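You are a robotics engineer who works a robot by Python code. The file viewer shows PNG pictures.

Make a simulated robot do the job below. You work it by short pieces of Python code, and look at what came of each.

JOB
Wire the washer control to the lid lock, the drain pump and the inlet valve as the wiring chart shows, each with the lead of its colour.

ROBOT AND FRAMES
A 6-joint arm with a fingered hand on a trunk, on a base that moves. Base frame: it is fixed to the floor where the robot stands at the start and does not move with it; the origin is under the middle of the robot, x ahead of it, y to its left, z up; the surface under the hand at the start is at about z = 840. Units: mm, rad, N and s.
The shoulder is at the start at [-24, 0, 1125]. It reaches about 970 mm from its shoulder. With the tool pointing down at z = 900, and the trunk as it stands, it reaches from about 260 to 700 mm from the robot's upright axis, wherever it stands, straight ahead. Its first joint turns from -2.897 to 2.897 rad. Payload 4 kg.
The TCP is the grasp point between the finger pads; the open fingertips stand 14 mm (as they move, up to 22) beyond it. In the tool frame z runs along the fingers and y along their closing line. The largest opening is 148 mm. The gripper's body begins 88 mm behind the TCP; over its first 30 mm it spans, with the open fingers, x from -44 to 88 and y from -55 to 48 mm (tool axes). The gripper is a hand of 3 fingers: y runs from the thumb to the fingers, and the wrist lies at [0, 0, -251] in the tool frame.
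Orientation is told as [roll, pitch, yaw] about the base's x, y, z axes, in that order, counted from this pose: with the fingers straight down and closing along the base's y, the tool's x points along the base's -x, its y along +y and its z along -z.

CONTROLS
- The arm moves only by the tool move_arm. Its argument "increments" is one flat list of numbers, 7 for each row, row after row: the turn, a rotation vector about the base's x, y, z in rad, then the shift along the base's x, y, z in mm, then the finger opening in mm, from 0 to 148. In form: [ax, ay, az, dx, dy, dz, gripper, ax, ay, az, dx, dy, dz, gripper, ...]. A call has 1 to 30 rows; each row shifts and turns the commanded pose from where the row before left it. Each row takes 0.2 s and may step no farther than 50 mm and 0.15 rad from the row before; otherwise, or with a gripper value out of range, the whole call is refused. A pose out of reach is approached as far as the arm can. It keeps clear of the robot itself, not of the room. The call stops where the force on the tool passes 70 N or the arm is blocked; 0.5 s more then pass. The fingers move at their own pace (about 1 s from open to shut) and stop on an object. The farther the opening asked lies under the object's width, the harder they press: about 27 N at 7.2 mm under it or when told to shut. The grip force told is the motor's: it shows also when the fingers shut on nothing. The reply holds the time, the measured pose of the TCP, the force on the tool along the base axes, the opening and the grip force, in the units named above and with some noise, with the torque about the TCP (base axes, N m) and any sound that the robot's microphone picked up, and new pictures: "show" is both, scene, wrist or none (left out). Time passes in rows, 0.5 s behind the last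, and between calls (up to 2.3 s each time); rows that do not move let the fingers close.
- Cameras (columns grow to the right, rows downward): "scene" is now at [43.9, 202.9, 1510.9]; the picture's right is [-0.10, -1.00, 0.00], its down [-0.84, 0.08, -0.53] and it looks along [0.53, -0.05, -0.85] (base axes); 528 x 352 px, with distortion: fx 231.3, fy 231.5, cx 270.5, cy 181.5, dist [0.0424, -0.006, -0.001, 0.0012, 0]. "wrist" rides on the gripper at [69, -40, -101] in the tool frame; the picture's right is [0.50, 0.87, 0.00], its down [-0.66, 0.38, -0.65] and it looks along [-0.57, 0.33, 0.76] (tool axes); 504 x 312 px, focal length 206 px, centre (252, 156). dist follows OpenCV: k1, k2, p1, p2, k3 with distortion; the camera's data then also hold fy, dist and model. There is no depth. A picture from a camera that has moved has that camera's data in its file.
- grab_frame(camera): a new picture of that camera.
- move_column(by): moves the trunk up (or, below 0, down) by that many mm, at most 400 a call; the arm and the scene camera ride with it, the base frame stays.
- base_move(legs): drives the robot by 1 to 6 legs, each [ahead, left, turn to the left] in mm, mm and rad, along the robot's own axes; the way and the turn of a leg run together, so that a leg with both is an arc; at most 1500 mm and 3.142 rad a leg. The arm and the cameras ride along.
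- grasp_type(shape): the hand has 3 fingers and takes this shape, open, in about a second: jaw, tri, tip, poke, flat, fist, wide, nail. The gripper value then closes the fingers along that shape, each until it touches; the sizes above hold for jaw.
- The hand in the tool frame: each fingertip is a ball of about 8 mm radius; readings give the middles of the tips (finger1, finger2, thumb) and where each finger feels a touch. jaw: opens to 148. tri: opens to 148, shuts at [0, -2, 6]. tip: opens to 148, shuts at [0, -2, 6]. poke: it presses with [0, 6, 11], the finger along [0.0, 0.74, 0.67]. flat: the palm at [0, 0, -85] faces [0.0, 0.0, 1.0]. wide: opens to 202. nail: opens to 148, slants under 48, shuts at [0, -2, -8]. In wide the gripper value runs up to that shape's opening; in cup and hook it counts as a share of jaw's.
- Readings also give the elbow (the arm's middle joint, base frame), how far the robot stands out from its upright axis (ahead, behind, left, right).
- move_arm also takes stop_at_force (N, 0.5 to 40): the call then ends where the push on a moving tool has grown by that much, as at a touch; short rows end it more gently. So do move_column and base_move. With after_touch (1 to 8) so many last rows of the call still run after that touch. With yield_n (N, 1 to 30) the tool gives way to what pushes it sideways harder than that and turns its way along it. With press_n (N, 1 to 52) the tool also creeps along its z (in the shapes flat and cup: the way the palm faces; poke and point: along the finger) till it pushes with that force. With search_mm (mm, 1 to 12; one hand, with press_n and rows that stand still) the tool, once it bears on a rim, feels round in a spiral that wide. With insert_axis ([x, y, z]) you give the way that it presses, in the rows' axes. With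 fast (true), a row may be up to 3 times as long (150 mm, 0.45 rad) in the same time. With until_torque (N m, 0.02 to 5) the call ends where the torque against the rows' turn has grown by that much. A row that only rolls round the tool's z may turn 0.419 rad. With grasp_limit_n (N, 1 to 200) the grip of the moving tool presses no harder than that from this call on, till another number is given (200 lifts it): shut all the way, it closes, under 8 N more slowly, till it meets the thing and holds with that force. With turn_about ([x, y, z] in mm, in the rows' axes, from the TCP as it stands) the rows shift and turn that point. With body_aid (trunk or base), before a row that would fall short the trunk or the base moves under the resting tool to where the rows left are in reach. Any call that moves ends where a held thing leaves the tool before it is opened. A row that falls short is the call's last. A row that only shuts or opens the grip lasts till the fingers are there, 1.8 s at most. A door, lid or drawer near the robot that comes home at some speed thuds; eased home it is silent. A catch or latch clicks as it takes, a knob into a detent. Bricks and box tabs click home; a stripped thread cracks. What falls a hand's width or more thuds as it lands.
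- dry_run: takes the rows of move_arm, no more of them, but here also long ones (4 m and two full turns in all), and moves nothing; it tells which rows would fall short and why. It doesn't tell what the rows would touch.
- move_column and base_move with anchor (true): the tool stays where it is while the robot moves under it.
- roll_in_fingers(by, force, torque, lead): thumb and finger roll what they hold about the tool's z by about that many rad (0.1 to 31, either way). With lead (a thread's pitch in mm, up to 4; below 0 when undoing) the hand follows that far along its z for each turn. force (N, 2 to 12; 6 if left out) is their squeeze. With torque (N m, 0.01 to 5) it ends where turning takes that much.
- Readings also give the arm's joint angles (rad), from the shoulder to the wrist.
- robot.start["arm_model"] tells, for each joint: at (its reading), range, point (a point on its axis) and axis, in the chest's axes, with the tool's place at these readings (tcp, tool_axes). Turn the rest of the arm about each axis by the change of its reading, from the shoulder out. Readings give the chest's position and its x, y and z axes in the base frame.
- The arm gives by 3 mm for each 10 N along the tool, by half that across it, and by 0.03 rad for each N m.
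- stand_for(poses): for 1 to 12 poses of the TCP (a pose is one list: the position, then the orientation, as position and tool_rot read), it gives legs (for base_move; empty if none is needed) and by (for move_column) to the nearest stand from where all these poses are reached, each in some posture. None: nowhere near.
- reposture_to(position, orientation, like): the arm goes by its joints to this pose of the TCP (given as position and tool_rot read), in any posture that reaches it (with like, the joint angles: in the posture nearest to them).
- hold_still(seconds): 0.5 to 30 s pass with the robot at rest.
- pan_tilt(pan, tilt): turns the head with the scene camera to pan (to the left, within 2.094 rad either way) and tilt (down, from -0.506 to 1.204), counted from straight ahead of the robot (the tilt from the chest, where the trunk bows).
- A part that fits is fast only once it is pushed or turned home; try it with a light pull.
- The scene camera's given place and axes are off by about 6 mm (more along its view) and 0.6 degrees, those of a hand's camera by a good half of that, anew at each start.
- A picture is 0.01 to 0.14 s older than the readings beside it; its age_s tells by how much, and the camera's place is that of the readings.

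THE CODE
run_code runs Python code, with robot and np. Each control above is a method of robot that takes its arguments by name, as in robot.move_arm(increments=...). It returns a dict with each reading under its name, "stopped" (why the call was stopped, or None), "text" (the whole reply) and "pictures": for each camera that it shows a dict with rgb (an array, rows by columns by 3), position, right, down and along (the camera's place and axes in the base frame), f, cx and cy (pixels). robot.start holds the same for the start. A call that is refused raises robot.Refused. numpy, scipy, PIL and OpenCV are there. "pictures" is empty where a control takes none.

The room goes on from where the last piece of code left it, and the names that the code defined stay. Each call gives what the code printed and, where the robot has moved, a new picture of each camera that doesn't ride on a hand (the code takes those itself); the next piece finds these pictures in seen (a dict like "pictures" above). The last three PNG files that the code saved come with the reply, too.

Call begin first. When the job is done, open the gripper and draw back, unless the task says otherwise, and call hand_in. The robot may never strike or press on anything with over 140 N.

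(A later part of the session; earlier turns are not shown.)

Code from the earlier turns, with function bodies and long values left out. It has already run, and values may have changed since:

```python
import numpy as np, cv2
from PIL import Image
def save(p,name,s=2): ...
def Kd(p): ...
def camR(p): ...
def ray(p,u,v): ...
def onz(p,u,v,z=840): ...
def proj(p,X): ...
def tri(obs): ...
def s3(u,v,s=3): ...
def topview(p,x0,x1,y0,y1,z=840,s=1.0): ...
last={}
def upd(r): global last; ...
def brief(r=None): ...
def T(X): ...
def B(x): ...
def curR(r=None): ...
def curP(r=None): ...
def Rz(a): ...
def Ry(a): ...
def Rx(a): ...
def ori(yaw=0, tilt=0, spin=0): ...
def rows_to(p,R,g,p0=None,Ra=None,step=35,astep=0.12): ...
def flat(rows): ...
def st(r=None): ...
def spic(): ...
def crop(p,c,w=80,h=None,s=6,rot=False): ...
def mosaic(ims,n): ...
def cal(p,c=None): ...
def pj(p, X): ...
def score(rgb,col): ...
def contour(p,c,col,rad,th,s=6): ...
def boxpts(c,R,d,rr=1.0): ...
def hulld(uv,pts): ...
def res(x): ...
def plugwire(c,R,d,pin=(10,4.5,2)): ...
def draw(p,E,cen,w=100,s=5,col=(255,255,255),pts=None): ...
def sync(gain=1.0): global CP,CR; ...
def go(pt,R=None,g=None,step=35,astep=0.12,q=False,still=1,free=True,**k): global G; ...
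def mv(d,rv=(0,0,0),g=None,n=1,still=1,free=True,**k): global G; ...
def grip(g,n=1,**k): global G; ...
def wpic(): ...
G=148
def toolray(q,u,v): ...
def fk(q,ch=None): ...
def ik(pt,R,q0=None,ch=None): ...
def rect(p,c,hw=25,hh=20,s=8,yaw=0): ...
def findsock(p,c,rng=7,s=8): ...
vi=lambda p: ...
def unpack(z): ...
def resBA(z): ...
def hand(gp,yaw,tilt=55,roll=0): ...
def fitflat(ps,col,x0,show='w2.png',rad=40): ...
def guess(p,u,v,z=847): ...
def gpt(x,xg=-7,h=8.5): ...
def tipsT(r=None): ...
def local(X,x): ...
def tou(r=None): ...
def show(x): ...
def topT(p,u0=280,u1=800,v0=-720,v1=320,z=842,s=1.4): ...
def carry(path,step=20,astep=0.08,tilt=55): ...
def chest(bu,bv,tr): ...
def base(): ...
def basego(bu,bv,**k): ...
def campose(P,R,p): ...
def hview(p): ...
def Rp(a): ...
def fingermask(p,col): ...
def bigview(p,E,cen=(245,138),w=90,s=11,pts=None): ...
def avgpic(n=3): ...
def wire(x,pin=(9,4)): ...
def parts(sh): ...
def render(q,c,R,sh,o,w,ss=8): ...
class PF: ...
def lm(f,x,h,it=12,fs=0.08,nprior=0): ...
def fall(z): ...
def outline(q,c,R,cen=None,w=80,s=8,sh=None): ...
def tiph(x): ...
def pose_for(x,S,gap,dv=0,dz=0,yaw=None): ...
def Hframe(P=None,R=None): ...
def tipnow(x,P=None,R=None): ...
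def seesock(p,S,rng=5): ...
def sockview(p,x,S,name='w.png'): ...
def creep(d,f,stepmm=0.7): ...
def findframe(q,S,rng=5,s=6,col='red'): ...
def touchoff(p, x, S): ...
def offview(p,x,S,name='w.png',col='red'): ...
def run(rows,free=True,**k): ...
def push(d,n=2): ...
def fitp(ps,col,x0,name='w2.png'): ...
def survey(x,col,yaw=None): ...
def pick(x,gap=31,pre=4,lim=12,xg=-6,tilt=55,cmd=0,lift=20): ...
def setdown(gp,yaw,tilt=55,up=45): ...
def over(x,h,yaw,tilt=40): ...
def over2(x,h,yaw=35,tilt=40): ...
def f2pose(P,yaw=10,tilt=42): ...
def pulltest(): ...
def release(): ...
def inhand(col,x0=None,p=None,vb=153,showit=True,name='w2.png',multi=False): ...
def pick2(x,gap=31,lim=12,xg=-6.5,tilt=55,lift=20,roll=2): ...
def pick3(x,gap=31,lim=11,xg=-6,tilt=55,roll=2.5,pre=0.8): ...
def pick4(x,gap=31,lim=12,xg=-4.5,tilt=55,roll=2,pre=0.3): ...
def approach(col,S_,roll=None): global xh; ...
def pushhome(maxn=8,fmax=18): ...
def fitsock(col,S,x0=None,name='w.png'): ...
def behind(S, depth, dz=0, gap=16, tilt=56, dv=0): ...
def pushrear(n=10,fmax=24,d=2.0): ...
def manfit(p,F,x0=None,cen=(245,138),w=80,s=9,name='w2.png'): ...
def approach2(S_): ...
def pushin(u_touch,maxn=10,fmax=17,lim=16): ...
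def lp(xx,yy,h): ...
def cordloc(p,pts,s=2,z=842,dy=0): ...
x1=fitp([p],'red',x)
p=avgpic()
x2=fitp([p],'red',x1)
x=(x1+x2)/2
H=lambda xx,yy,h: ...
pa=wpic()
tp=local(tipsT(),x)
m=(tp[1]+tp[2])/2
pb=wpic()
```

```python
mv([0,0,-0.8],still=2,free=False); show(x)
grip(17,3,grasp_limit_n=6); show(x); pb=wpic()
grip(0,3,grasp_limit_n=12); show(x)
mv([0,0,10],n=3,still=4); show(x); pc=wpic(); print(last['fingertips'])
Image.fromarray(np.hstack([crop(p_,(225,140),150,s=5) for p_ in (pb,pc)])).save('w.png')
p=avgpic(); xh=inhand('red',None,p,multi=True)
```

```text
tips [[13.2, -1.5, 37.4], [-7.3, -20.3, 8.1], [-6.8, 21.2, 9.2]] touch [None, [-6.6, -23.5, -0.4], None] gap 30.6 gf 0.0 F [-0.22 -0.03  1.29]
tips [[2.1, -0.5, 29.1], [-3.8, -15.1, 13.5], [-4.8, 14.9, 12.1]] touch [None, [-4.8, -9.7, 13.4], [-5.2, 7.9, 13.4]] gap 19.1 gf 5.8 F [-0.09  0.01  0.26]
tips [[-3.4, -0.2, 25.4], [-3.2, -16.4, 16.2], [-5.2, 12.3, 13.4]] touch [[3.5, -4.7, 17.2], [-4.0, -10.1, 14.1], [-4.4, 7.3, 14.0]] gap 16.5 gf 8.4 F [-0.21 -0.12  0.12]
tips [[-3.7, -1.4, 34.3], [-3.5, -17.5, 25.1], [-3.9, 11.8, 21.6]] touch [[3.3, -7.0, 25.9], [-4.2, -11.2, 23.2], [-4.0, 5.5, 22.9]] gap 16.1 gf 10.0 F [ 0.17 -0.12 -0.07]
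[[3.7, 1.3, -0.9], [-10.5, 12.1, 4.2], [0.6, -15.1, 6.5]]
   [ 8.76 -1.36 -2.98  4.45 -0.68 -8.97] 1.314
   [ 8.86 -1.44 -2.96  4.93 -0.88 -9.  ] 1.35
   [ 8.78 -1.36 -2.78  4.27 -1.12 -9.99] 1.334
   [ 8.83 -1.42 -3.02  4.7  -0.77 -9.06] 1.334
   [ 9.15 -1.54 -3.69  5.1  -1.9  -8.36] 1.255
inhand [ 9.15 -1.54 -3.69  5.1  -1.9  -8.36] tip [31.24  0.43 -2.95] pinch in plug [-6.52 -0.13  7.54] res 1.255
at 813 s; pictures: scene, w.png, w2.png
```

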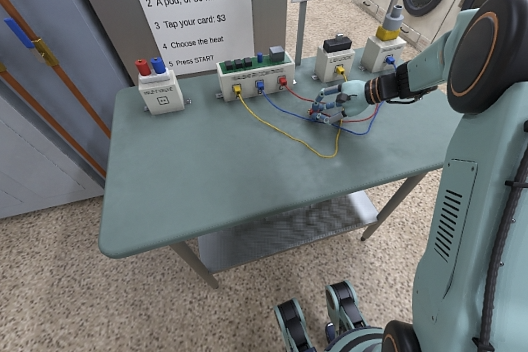

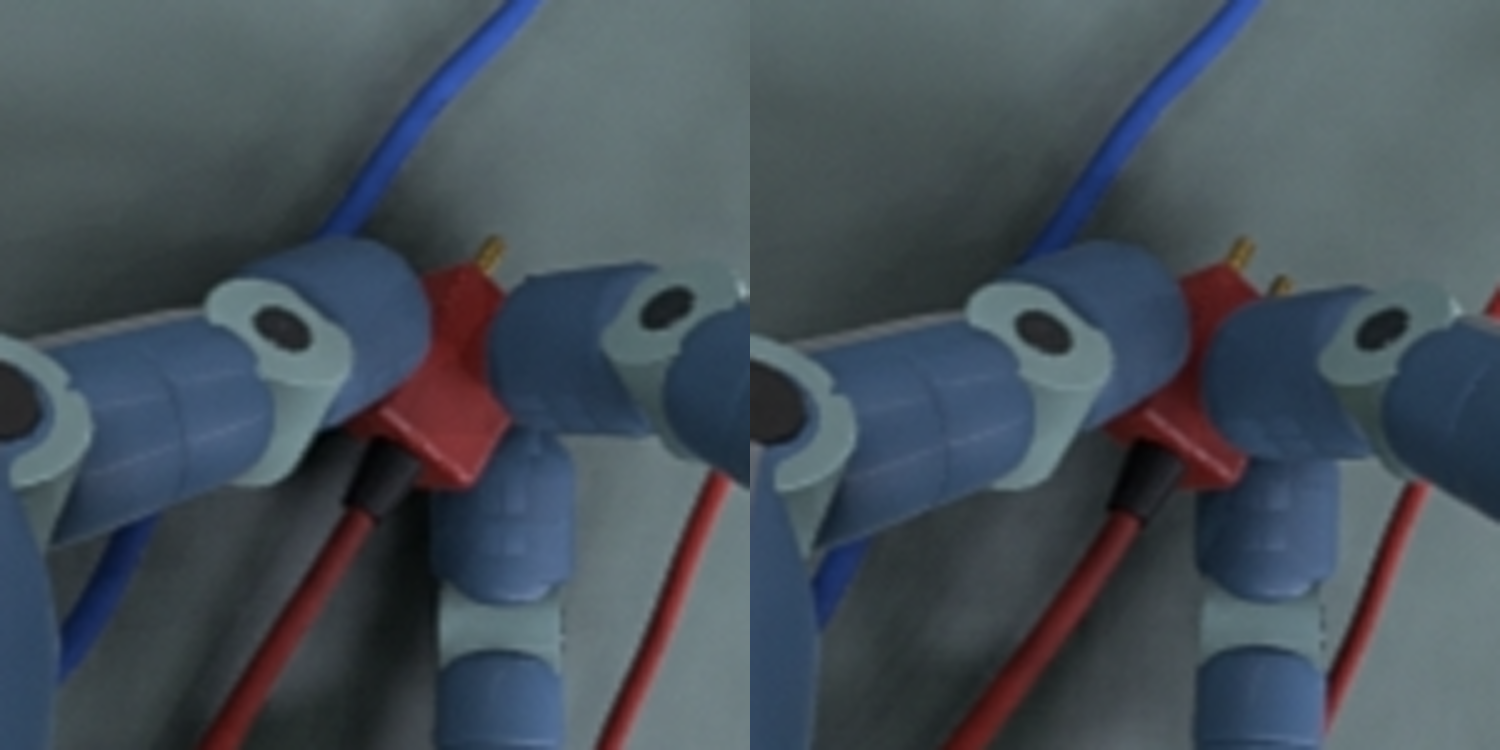

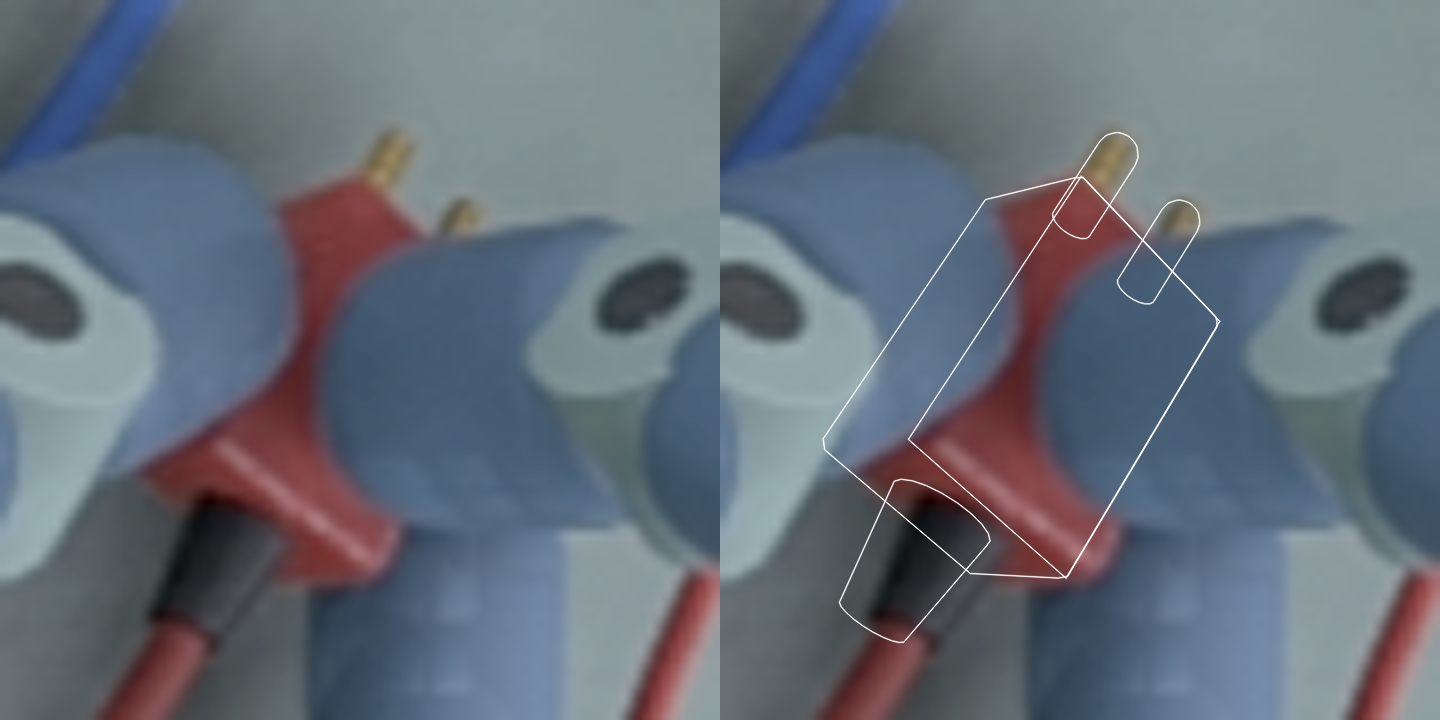

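```python
gp=gpt(x,-5.5,h=18)
carry([([gp[0],gp[1],868],46,55),([562,-170,870],65,55),([560,-100,870],85,55)],step=12,astep=.06); print(last['fingertips'])
pa=wpic()
carry([([560,-20,870],88,55),([565,45,864],85,55)],step=12,astep=.06); print(last['fingertips'])
pb=wpic()
Image.fromarray(np.vstack([cv2.resize(p_['rgb'],None,fx=2,fy=2,interpolation=cv2.INTER_CUBIC) for p_ in (pa,pb)])).save('w.png')
```

```text
t 816.3 P [560.24 -99.67 880.9 ] rpy [ 35.92  44.98 -49.95] F [-0.62  0.35 -0.1 ] gap 15.8 gf 9.7  
[[3.7, 1.3, -0.9], [-10.6, 12.1, 5.4], [0.6, -15.1, 6.5]]
t 819.4 P [563.2   47.11 873.5 ] rpy [ 35.7   45.15 -49.83] F [0.04 0.22 0.1 ] gap 16.3 gf 10.5  
[[3.7, 1.3, -0.9], [-11.2, 12.2, 4.7], [-0.2, -15.3, 4.6]]
at 819 s; pictures: scene, w.png
```

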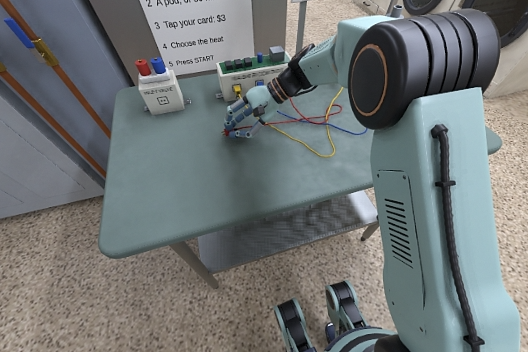

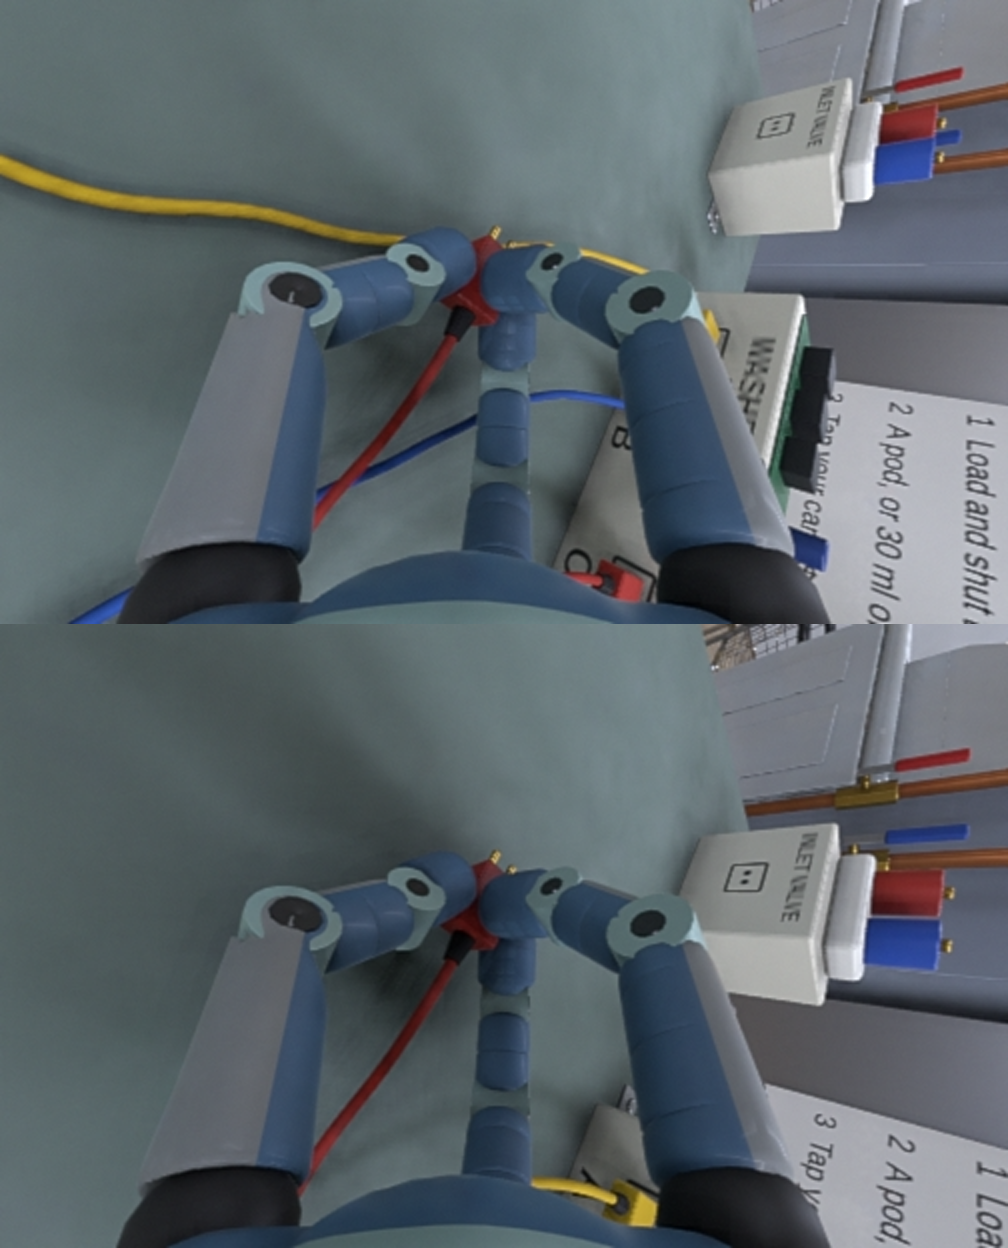

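```python
carry([([580,150,860],82,55)],step=8,astep=.06); r=run([[0]*6+[G]]*4,free=False); print(T(r['mean force']),last['fingertips'])
ps_=spic(); a=topT(ps_,u0=380,u1=800,v0=-620,v1=320,s=1.5)
carry([([595,215,860],82,55)],step=6,astep=.06); r=run([[0]*6+[G]]*4,free=False); print(T(r['mean force']),last['fingertips'])
ps_=spic(); b=topT(ps_,u0=380,u1=800,v0=-620,v1=320,s=1.5); Image.fromarray(np.vstack([a,b])).save('top.png')
```

```text
t 822.7 P [581.31 149.33 869.5 ] rpy [ 35.29  45.03 -52.87] F [0.28 0.54 0.7 ] gap 16.3 gf 10.4  
[ 0.09 -0.12 -0.01] [[3.7, 1.3, -0.9], [-11.2, 12.2, 4.7], [-0.2, -15.3, 4.6]]
t 826.5 P [595.82 215.4  869.  ] rpy [ 35.29  45.03 -52.87] F [-0.07 -0.58 -1.3 ] gap 15.8 gf 12.4  
[-0.04 -0.2   0.05] [[3.0, 2.1, 0.1], [-10.0, 11.0, 5.3], [-0.2, -15.3, 4.6]]
at 827 s; pictures: scene, top.png
```

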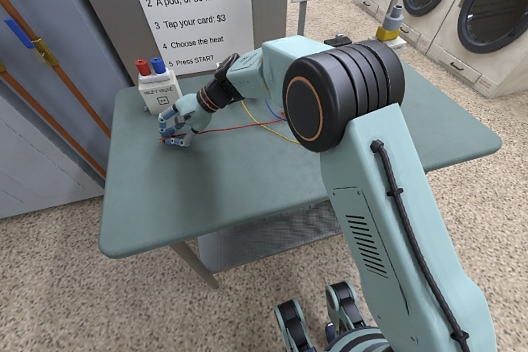

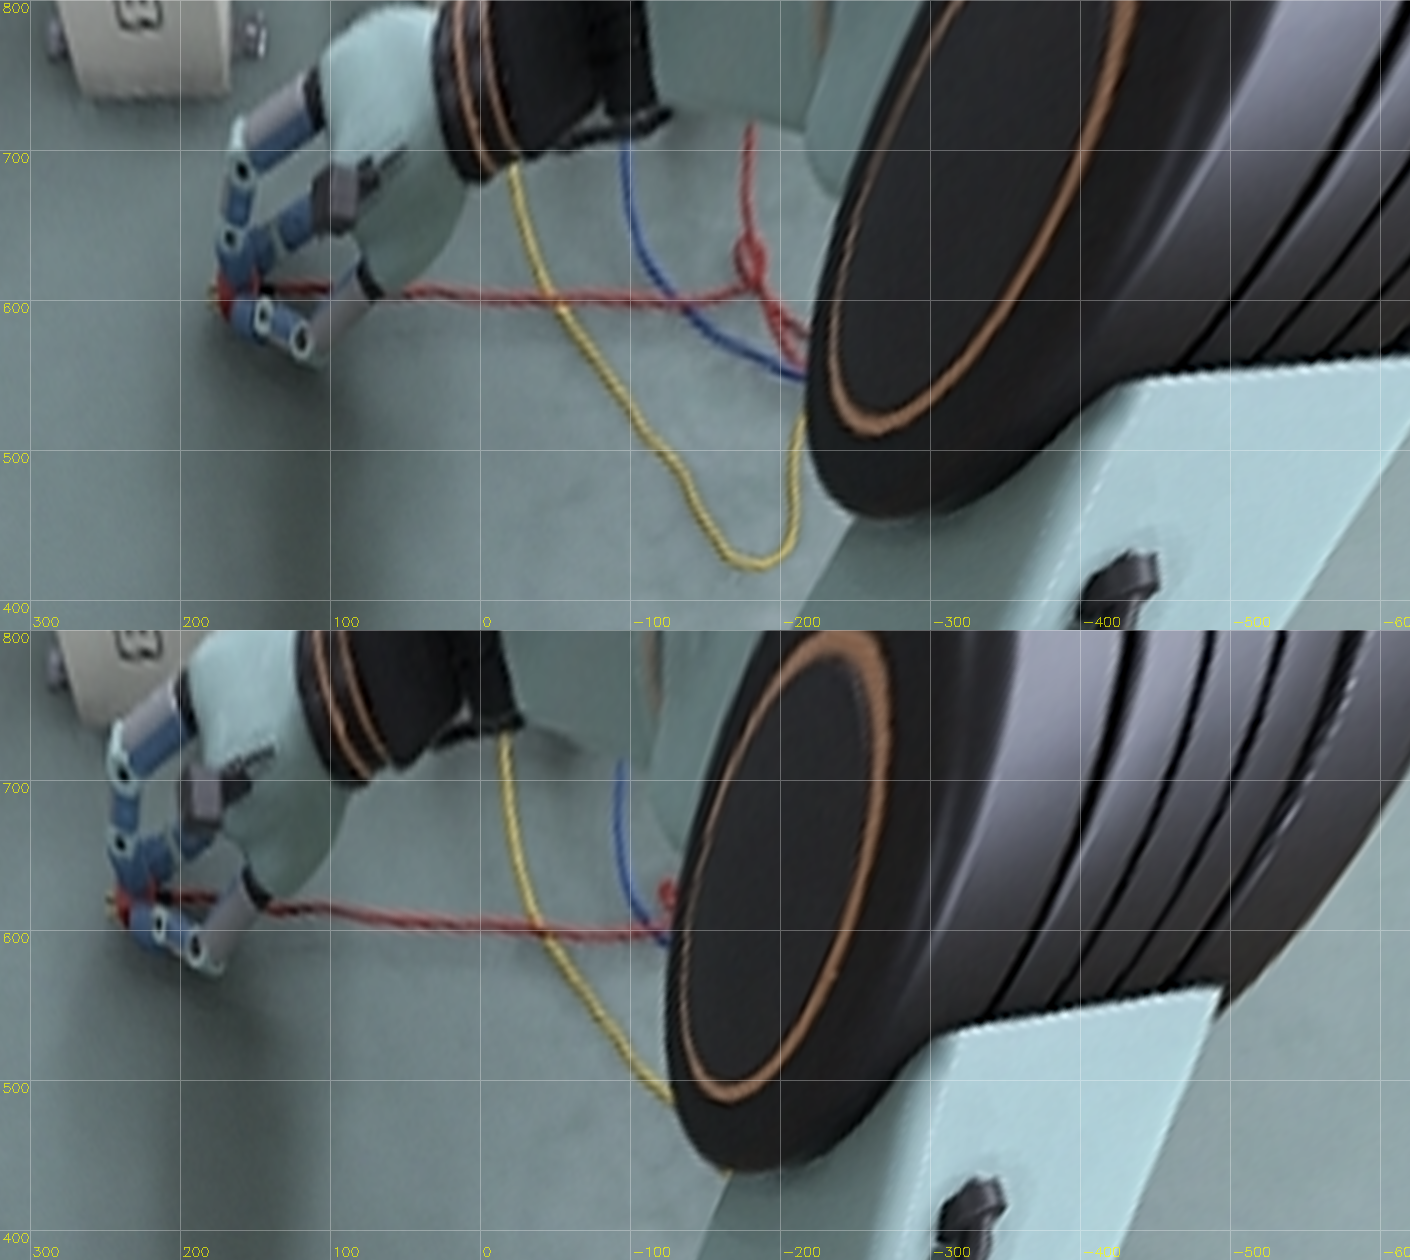

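```python
carry([([592,180,860],82,55)],step=8,astep=.06)
x=np.array([592,180,82.])
mv([0,0,-16],n=12,still=0,stop_at_force=1.5,free=False); show(x); pb=wpic()
mv([0,0,1.5],still=1,free=False)
grip(34,2,grasp_limit_n=6); pc=wpic(); show(x)
mv([0,0,30],n=4); sync(); pd=wpic()
Image.fromarray(np.hstack([crop(p_,(245,140),110,s=5) for p_ in (pb,pc,pd)])).save('w.png')
carry([([590,170,950],80,35),([560,-60,990],70,15),([560,-190,965],70,10)],step=30,astep=.1); grip(110,1)
p=avgpic(); Image.fromarray(cv2.resize(p['rgb'],None,fx=2.8,fy=2.8,interpolation=cv2.INTER_CUBIC)).save('w2.png')
```

```text
t 828.9 P [591.82 180.69 871.7 ] rpy [ 35.29  45.03 -52.87] F [-0.12  0.34  0.4 ] gap 16.6 gf 11.6  
STOPPED stopped in row 10: the force on the tool changed by as much as was asked; the commanded pose now lies on the row's line, as far along as the tool got
tips [[1.9, -0.6, 25.3], [2.1, -15.4, 16.0], [-1.2, 12.3, 12.6]] touch [[8.1, -4.9, 17.2], [2.3, -11.7, 15.9], [0.1, 6.8, 12.6]] gap 15.1 gf 11.4 F [ 0.16 -0.12  0.4 ]
tips [[19.2, -1.4, 39.7], [0.2, -22.8, 9.9], [-1.2, 21.1, 10.3]] touch [None, None, None] gap 34.2 gf 0.1 F [-0.03 -0.07 -0.09]
t 838.6 P [ 563.28 -184.44  972.3 ] rpy [  5.39   8.82 -79.68] F [-0.38  0.16 -0.3 ] gap 33.9 gf 0.0
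at 840 s; pictures: scene, w.png, w2.png
```

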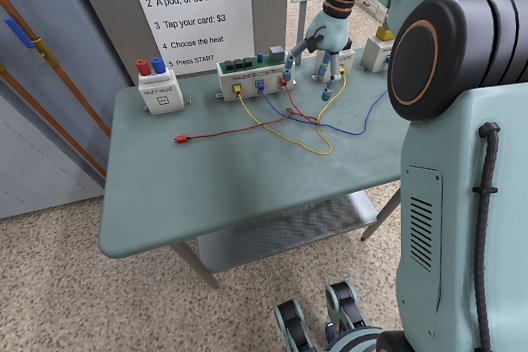

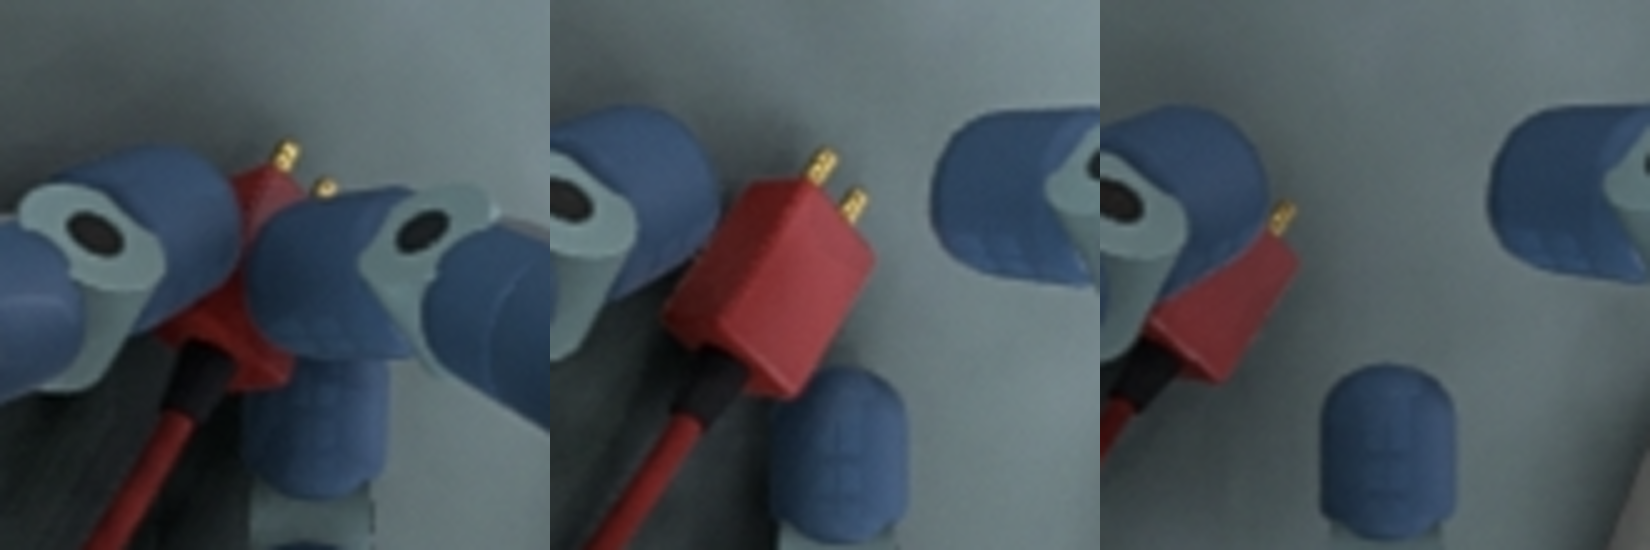

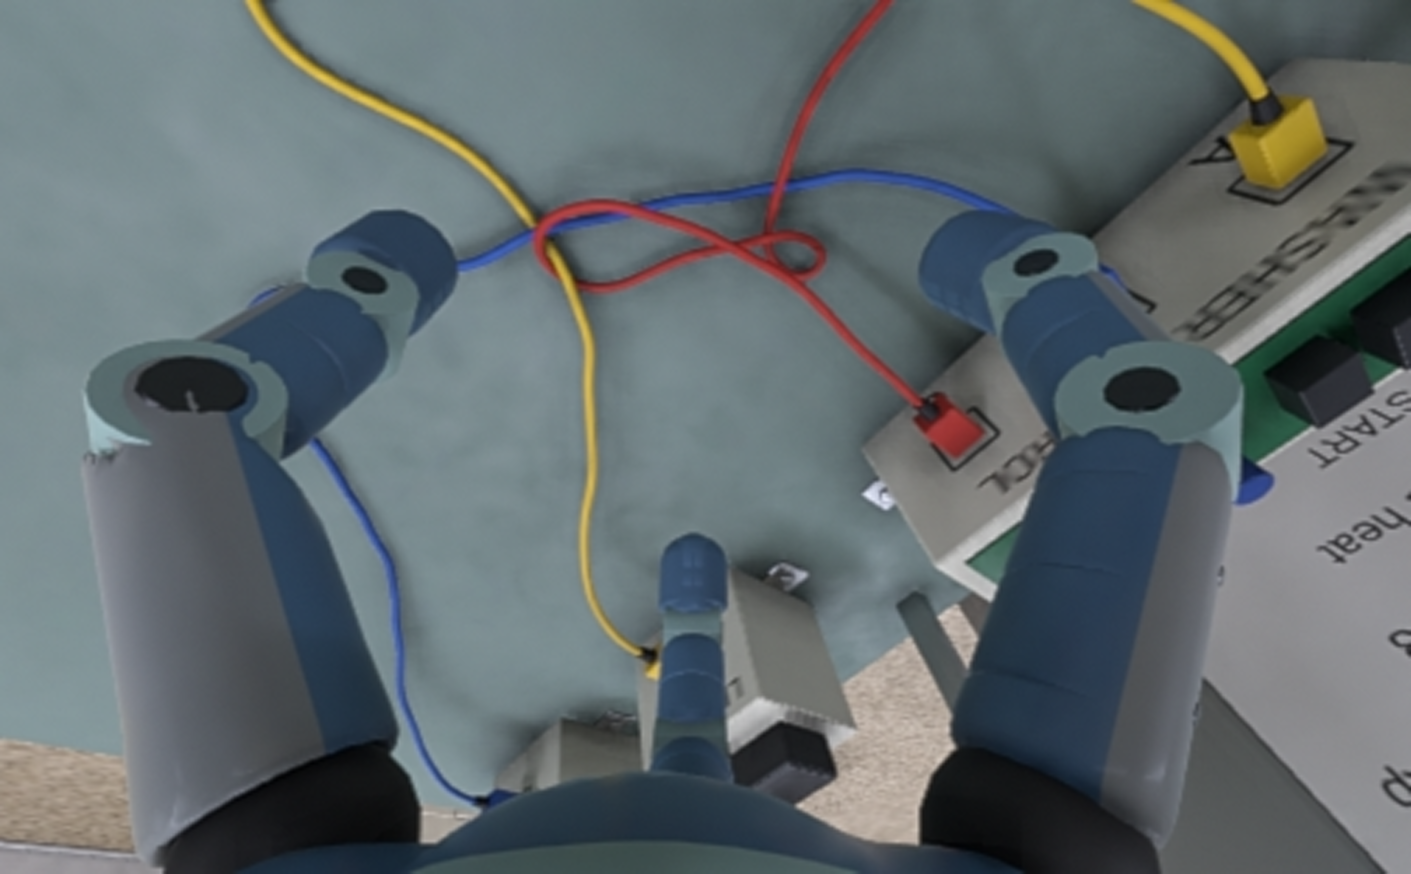

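```python
grip(60,1)
carry([([560,-60,990],75,15),([595,185,940],82,30)],step=30,astep=.1)
x=np.array([593.,187,82])
go(*hand(gpt(x,0,h=52),x[2],42),g=66,q=True,still=3); p=avgpic(); x1=fitp([p],'red',fitflat([p],'red',x,rad=32,show=None),name='w.png')
go(*hand(gpt(x1,0,h=42),x1[2],52),g=56,q=True,still=3); p=avgpic(); x2=fitp([p],'red',x1); print(last['joint angles'])
```

```text
t 844.5 P [596.19 190.19 949.2 ] rpy [ 16.33  25.61 -64.44] F [ 0.42 -0.44  0.  ] gap 60.4 gf 0.0  
red [592.56 185.87  86.67] res 0.22
red [592.53 185.8   86.54] 0.066
red [593.09 186.78  85.88] 0.086
[-0.15, 0.581, 0.0, 1.189, 0.967, 1.145, -0.749]
at 847 s; pictures: scene, w.png, w2.png
```

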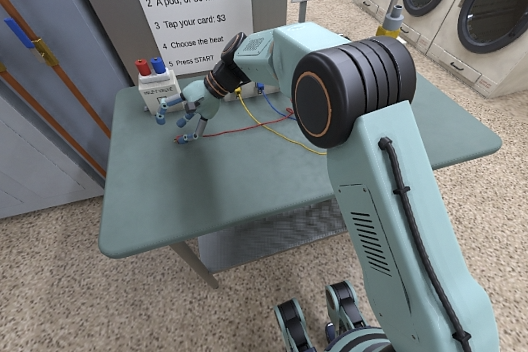

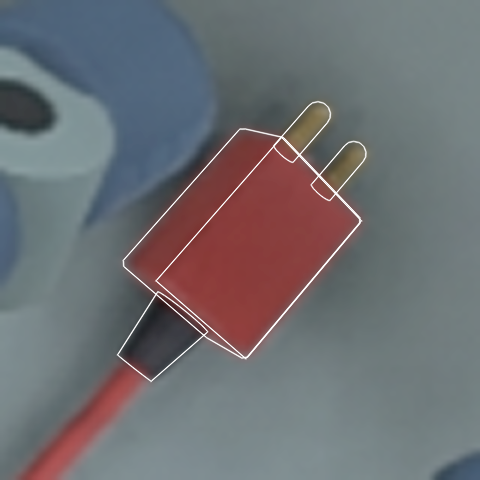

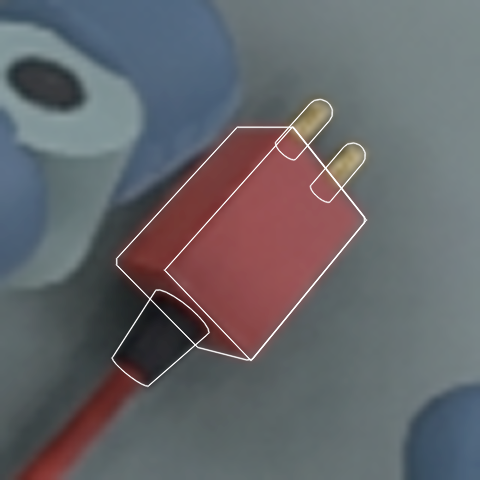

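```python
x=(x1+x2)/2
pa,pb,pc=pick4(x,xg=-5.8,pre=1.3)
p=avgpic(); xh=inhand('red',None,p,multi=True)
```

```text
tips [[12.8, -4.0, 41.9], [-6.7, -20.8, 12.4], [-6.4, 18.4, 13.9]] touch [None, None, None] gap 31.0 gf 0.1 F [ 0.6  -0.21  0.8 ]
STOPPED stopped in row 7: the force on the tool changed by as much as was asked; the commanded pose now lies on the row's line, as far along as the tool got
tips [[13.5, -3.2, 36.8], [-5.3, -21.3, 7.3], [-5.7, 19.0, 8.6]] touch [None, [-5.8, -24.0, -0.1], [-1.3, 18.8, -1.1]] gap 29.6 gf 0.1 F [-0.37  0.41  4.84]
tips [[6.6, -0.5, 29.9], [-4.9, -16.0, 10.8], [-6.2, 15.5, 11.2]] touch [None, [-5.4, -10.0, 11.4], [-5.0, 8.4, 11.4]] gap 20.4 gf 2.9 F [0.41 0.26 1.88]
tips [[3.8, -1.1, 27.9], [-4.5, -15.6, 11.5], [-5.2, 13.6, 12.1]] touch [None, [-5.3, -9.4, 12.4], [-5.6, 8.0, 12.6]] gap 18.7 gf 5.3 F [ 0.18 -0.14 -0.05]
tips [[4.8, -2.3, 36.1], [-3.5, -16.8, 19.7], [-4.2, 12.4, 20.3]] touch [None, [-3.6, -11.0, 20.3], [-4.2, 7.3, 20.3]] gap 18.7 gf 5.5 F [-0.31  0.07 -0.32]
[[8.9, 6.1, 3.1], [-14.0, 10.3, 5.4], [-0.2, -15.4, 5.0]]
   [ 8.06 -2.29 -4.23  3.23 -3.47 -5.96] 1.399
   [ 6.97 -1.29 -1.82  1.95 -3.36 -4.92] 1.337
   [ 7.17 -1.48 -2.2   2.18 -3.73 -5.6 ] 1.359
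   [ 7.5  -1.76 -3.15  2.68 -2.67 -5.6 ] 1.345
   [ 8.12 -1.98 -5.9   5.18  0.6  -6.96] 1.337
inhand [ 6.97 -1.29 -1.82  1.95 -3.36 -4.92] tip [29.11 -0.54 -0.52] pinch in plug [-5.92 -0.18  3.88] res 1.337
at 856 s; pictures: scene, w.png, w2.png
```

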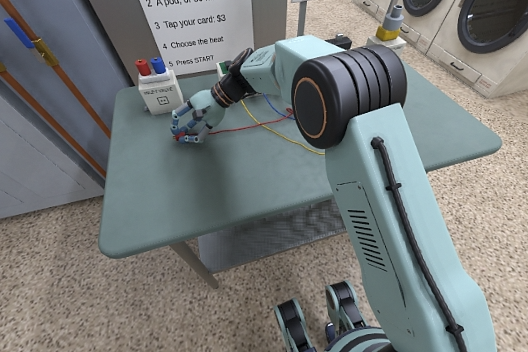

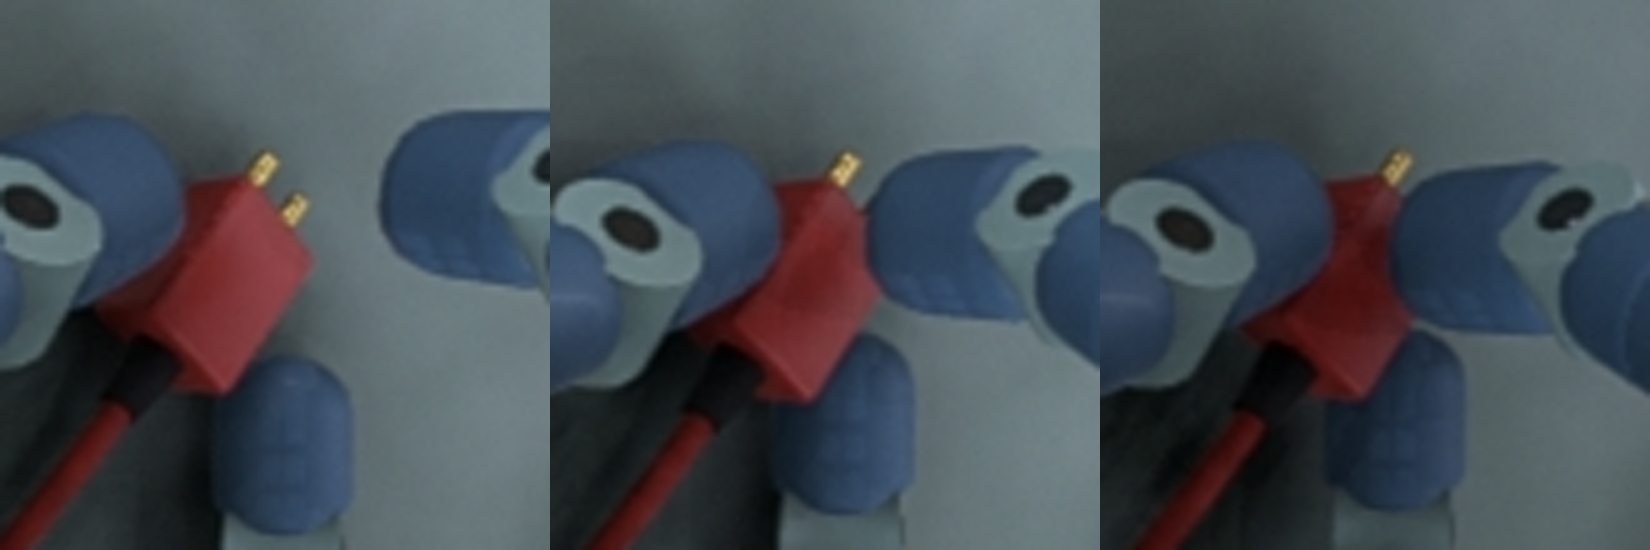

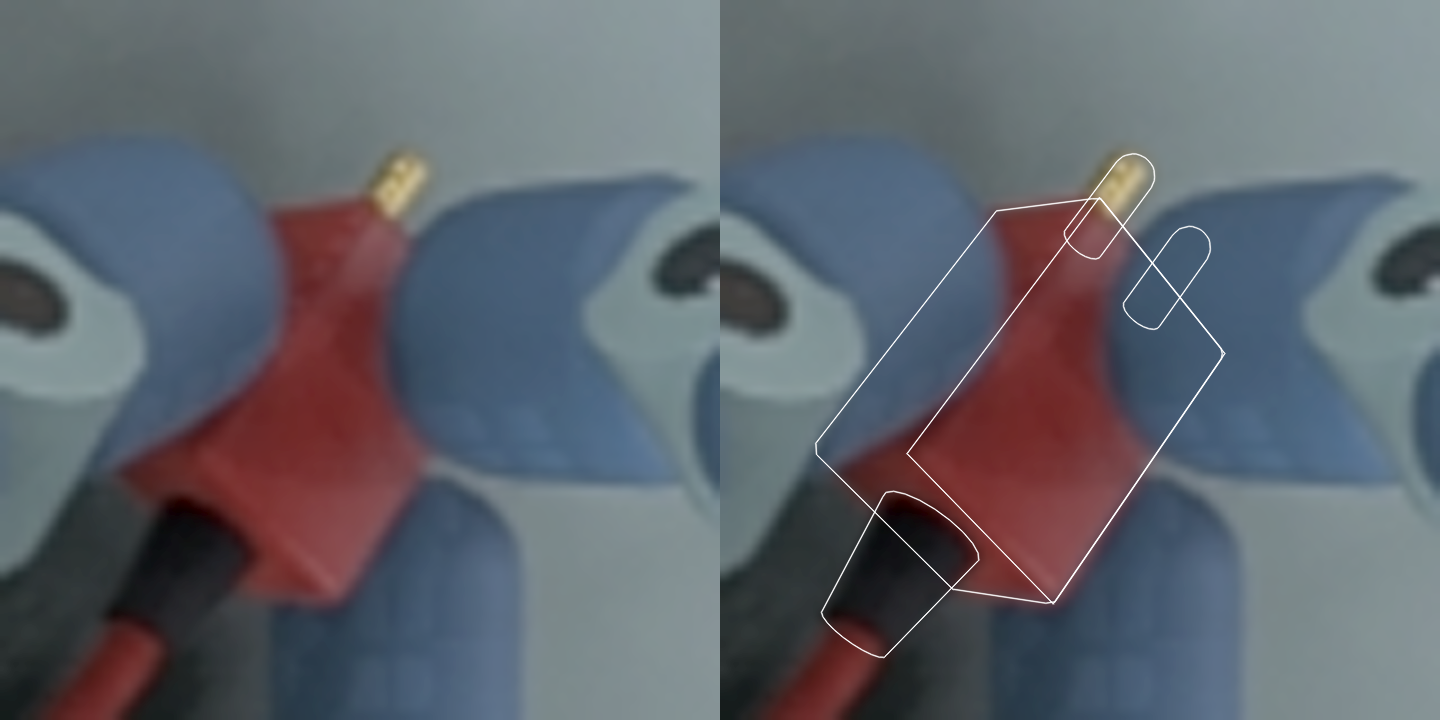

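```python
def redo(x,col,xg,pre=0.5):
    mv([0,0,-14],n=10,still=0,stop_at_force=1.5,free=False); mv([0,0,1.5],still=1,free=False)
    grip(34,2,grasp_limit_n=6); mv([0,0,30],n=4); sync()
    go(*hand(gpt(x,0,h=46),x[2],48),g=60,q=True,still=3); p=avgpic(); x1=fitp([p],col,fitflat([p],col,x,rad=32,show=None),name=None)
    go(*hand(gpt(x1,0,h=42),x1[2],53),g=56,q=True,still=3); p=avgpic(); x2=fitp([p],col,x1,name=None)
    x=(x1+x2)/2; pick4(x,xg=xg,pre=pre); return x
x=redo(x,'red',-4.8,0.6)
p=avgpic(); xh=inhand('red',None,p,multi=True)
```

```text
STOPPED stopped in row 9: the force on the tool changed by as much as was asked; the commanded pose now lies on the row's line, as far along as the tool got
red [592.68 186.61  85.87] res 0.28
red [592.95 186.58  85.32] 0.085
red [593.95 186.43  84.98] 0.08
tips [[13.2, -1.5, 40.3], [-7.3, -19.1, 10.7], [-6.6, 19.6, 12.8]] touch [None, None, None] gap 31.3 gf 0.1 F [-0.08  0.06 -0.7 ]
STOPPED stopped in row 8: the force on the tool changed by as much as was asked; the commanded pose now lies on the row's line, as far along as the tool got
tips [[13.9, -0.7, 38.3], [-5.8, -19.0, 9.8], [-6.0, 20.3, 10.8]] touch [None, [-4.5, -22.0, -0.0], None] gap 31.3 gf 0.1 F [-0.53 -0.65  2.93]
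tips [[6.7, -2.0, 29.7], [-3.9, -16.8, 12.0], [-5.3, 13.9, 11.8]] touch [None, [-4.5, -10.2, 11.7], [-5.1, 8.0, 11.5]] gap 20.9 gf 3.2 F [-0.18 -0.09  0.59]
tips [[-0.0, -1.3, 25.9], [-3.7, -15.7, 12.6], [-4.1, 13.9, 12.0]] touch [None, [-3.7, -10.3, 12.7], [-2.8, 8.3, 13.1]] gap 17.5 gf 8.6 F [-0.11 -0.11  0.02]
tips [[-1.8, -1.9, 33.5], [-2.3, -15.9, 21.1], [-3.0, 13.5, 20.9]] touch [[3.7, -5.4, 25.8], [-2.4, -10.3, 20.4], [-2.9, 7.7, 22.4]] gap 17.9 gf 12.3 F [-0.18 -0.18  0.01]
[[2.6, 1.8, -1.1], [-13.3, 9.3, 5.3], [0.1, -16.8, 5.5]]
   [ 5.5  -0.87 -3.03  1.75  3.03  8.42] 1.499
   [ 5.81 -1.27 -0.48  0.89 -7.18 -0.24] 1.489
   [ 5.65 -0.74 -0.14 -5.84  4.95 12.72] 1.751
   [ 5.43 -0.85 -2.99  1.8   2.89  8.69] 1.505
   [ 6.61 -1.14 -5.22  4.99  4.2  -9.79] 1.483
inhand [ 6.61 -1.14 -5.22  4.99  4.2  -9.79] tip [28.65  0.79 -6.85] pinch in plug [-6.07  0.49  6.43] res 1.483
at 873 s; pictures: scene, w.png, w2.png
```

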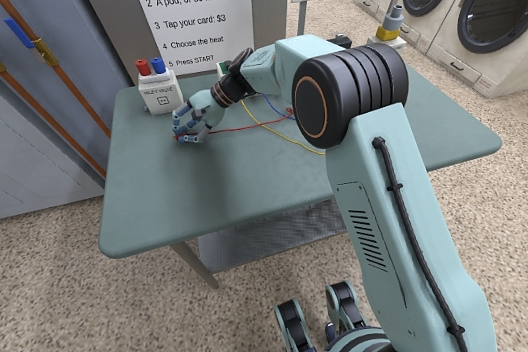

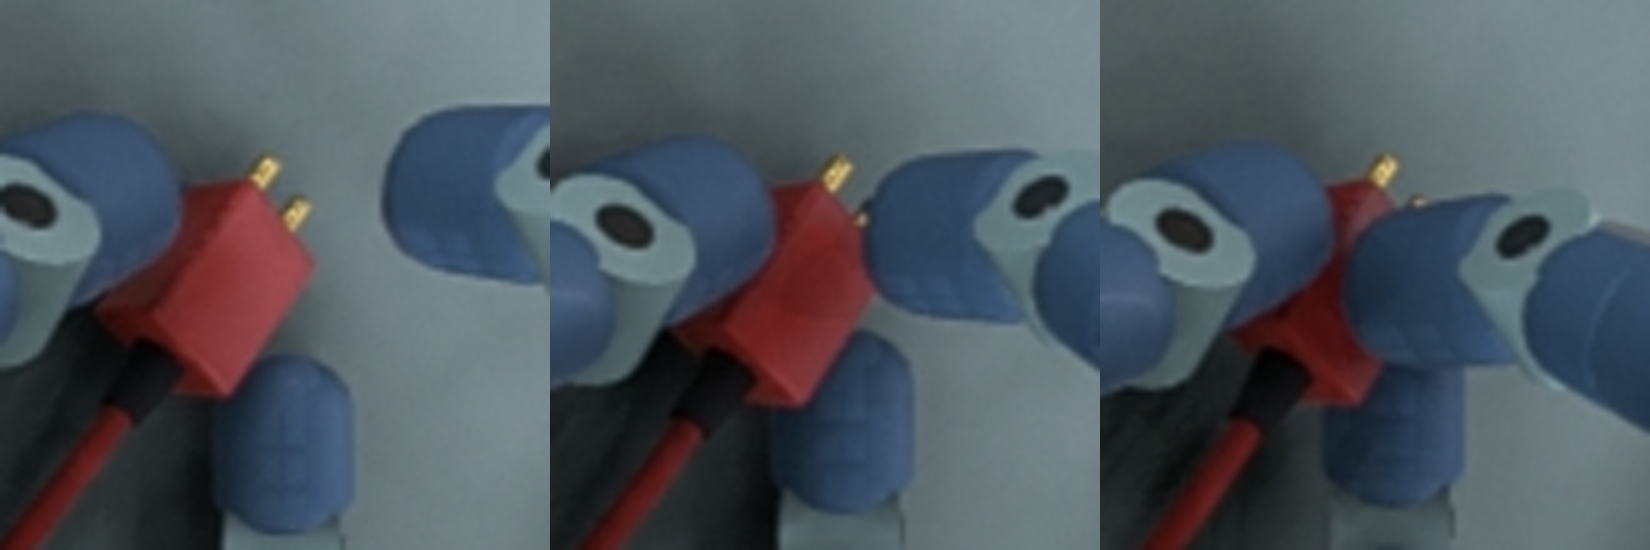

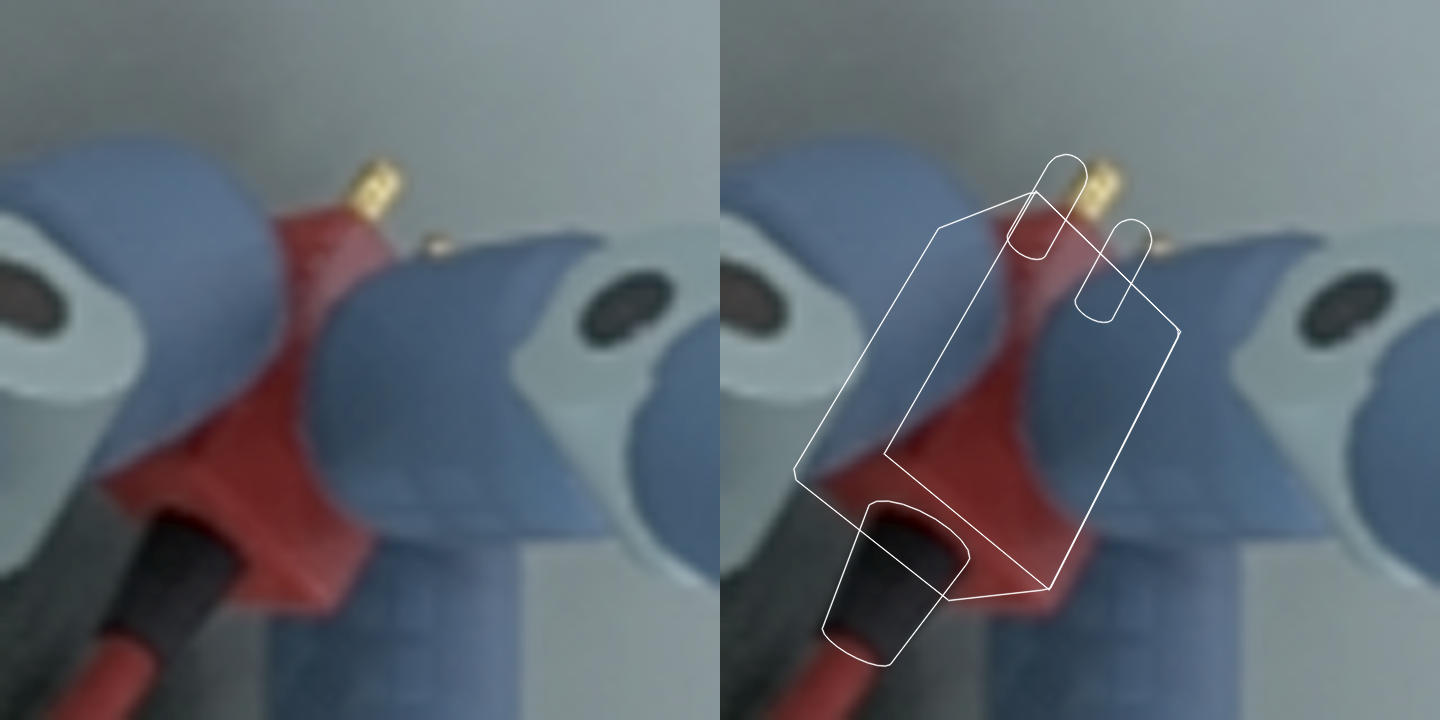

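```python
carry([([600,215,864],85,55),([610,262,866],84,55)],step=7,astep=.06); r=run([[0]*6+[G]]*3,free=False); print(T(r['mean force']),last['fingertips'])
carry([([612,255,890],72,40),([620,248,900],48,25),([625,228,900],10,25),([640,209,898],0,36),([660,209,893],-1,55)],step=10,astep=.06); r=run([[0]*6+[G]]*3,free=False); print(T(r['mean force']),last['fingertips'],last['joint angles'])
p=avgpic(); Image.fromarray(cv2.resize(p['rgb'],None,fx=2,fy=2,interpolation=cv2.INTER_CUBIC)).save('w.png')
x2=inhand('red',[6.3,-0.8,-3,1,0,-3],p)
```

```text
t 875.7 P [611.54 262.79 876.9 ] rpy [ 35.35  44.92 -50.75] F [-0.3 -0.4  0.1] gap 18.5 gf 12.0  
[ 0.02  0.2  -0.31] [[2.2, 1.7, -1.0], [-13.7, 7.8, 5.3], [0.1, -16.8, 5.5]]
t 885.0 P [661.35 210.23 903.3 ] rpy [  35.92   45.09 -135.72] F [-0.36  0.02 -0.4 ] gap 17.8 gf 12.3  
[-0.07 -0.06 -0.04] [[1.5, 1.1, -0.5], [-14.5, 9.2, 4.6], [0.1, -16.8, 5.5]] [-0.6, 0.501, 0.0, 1.405, -1.381, 0.581, 2.649]
inhand [ 6.06 -1.4  -3.66  2.35 -3.39 -0.72] tip [28.19 -0.5  -2.34] pinch in plug [-5.41  1.26  5.21] res 1.029
at 886 s; pictures: scene, w.png, w2.png
```

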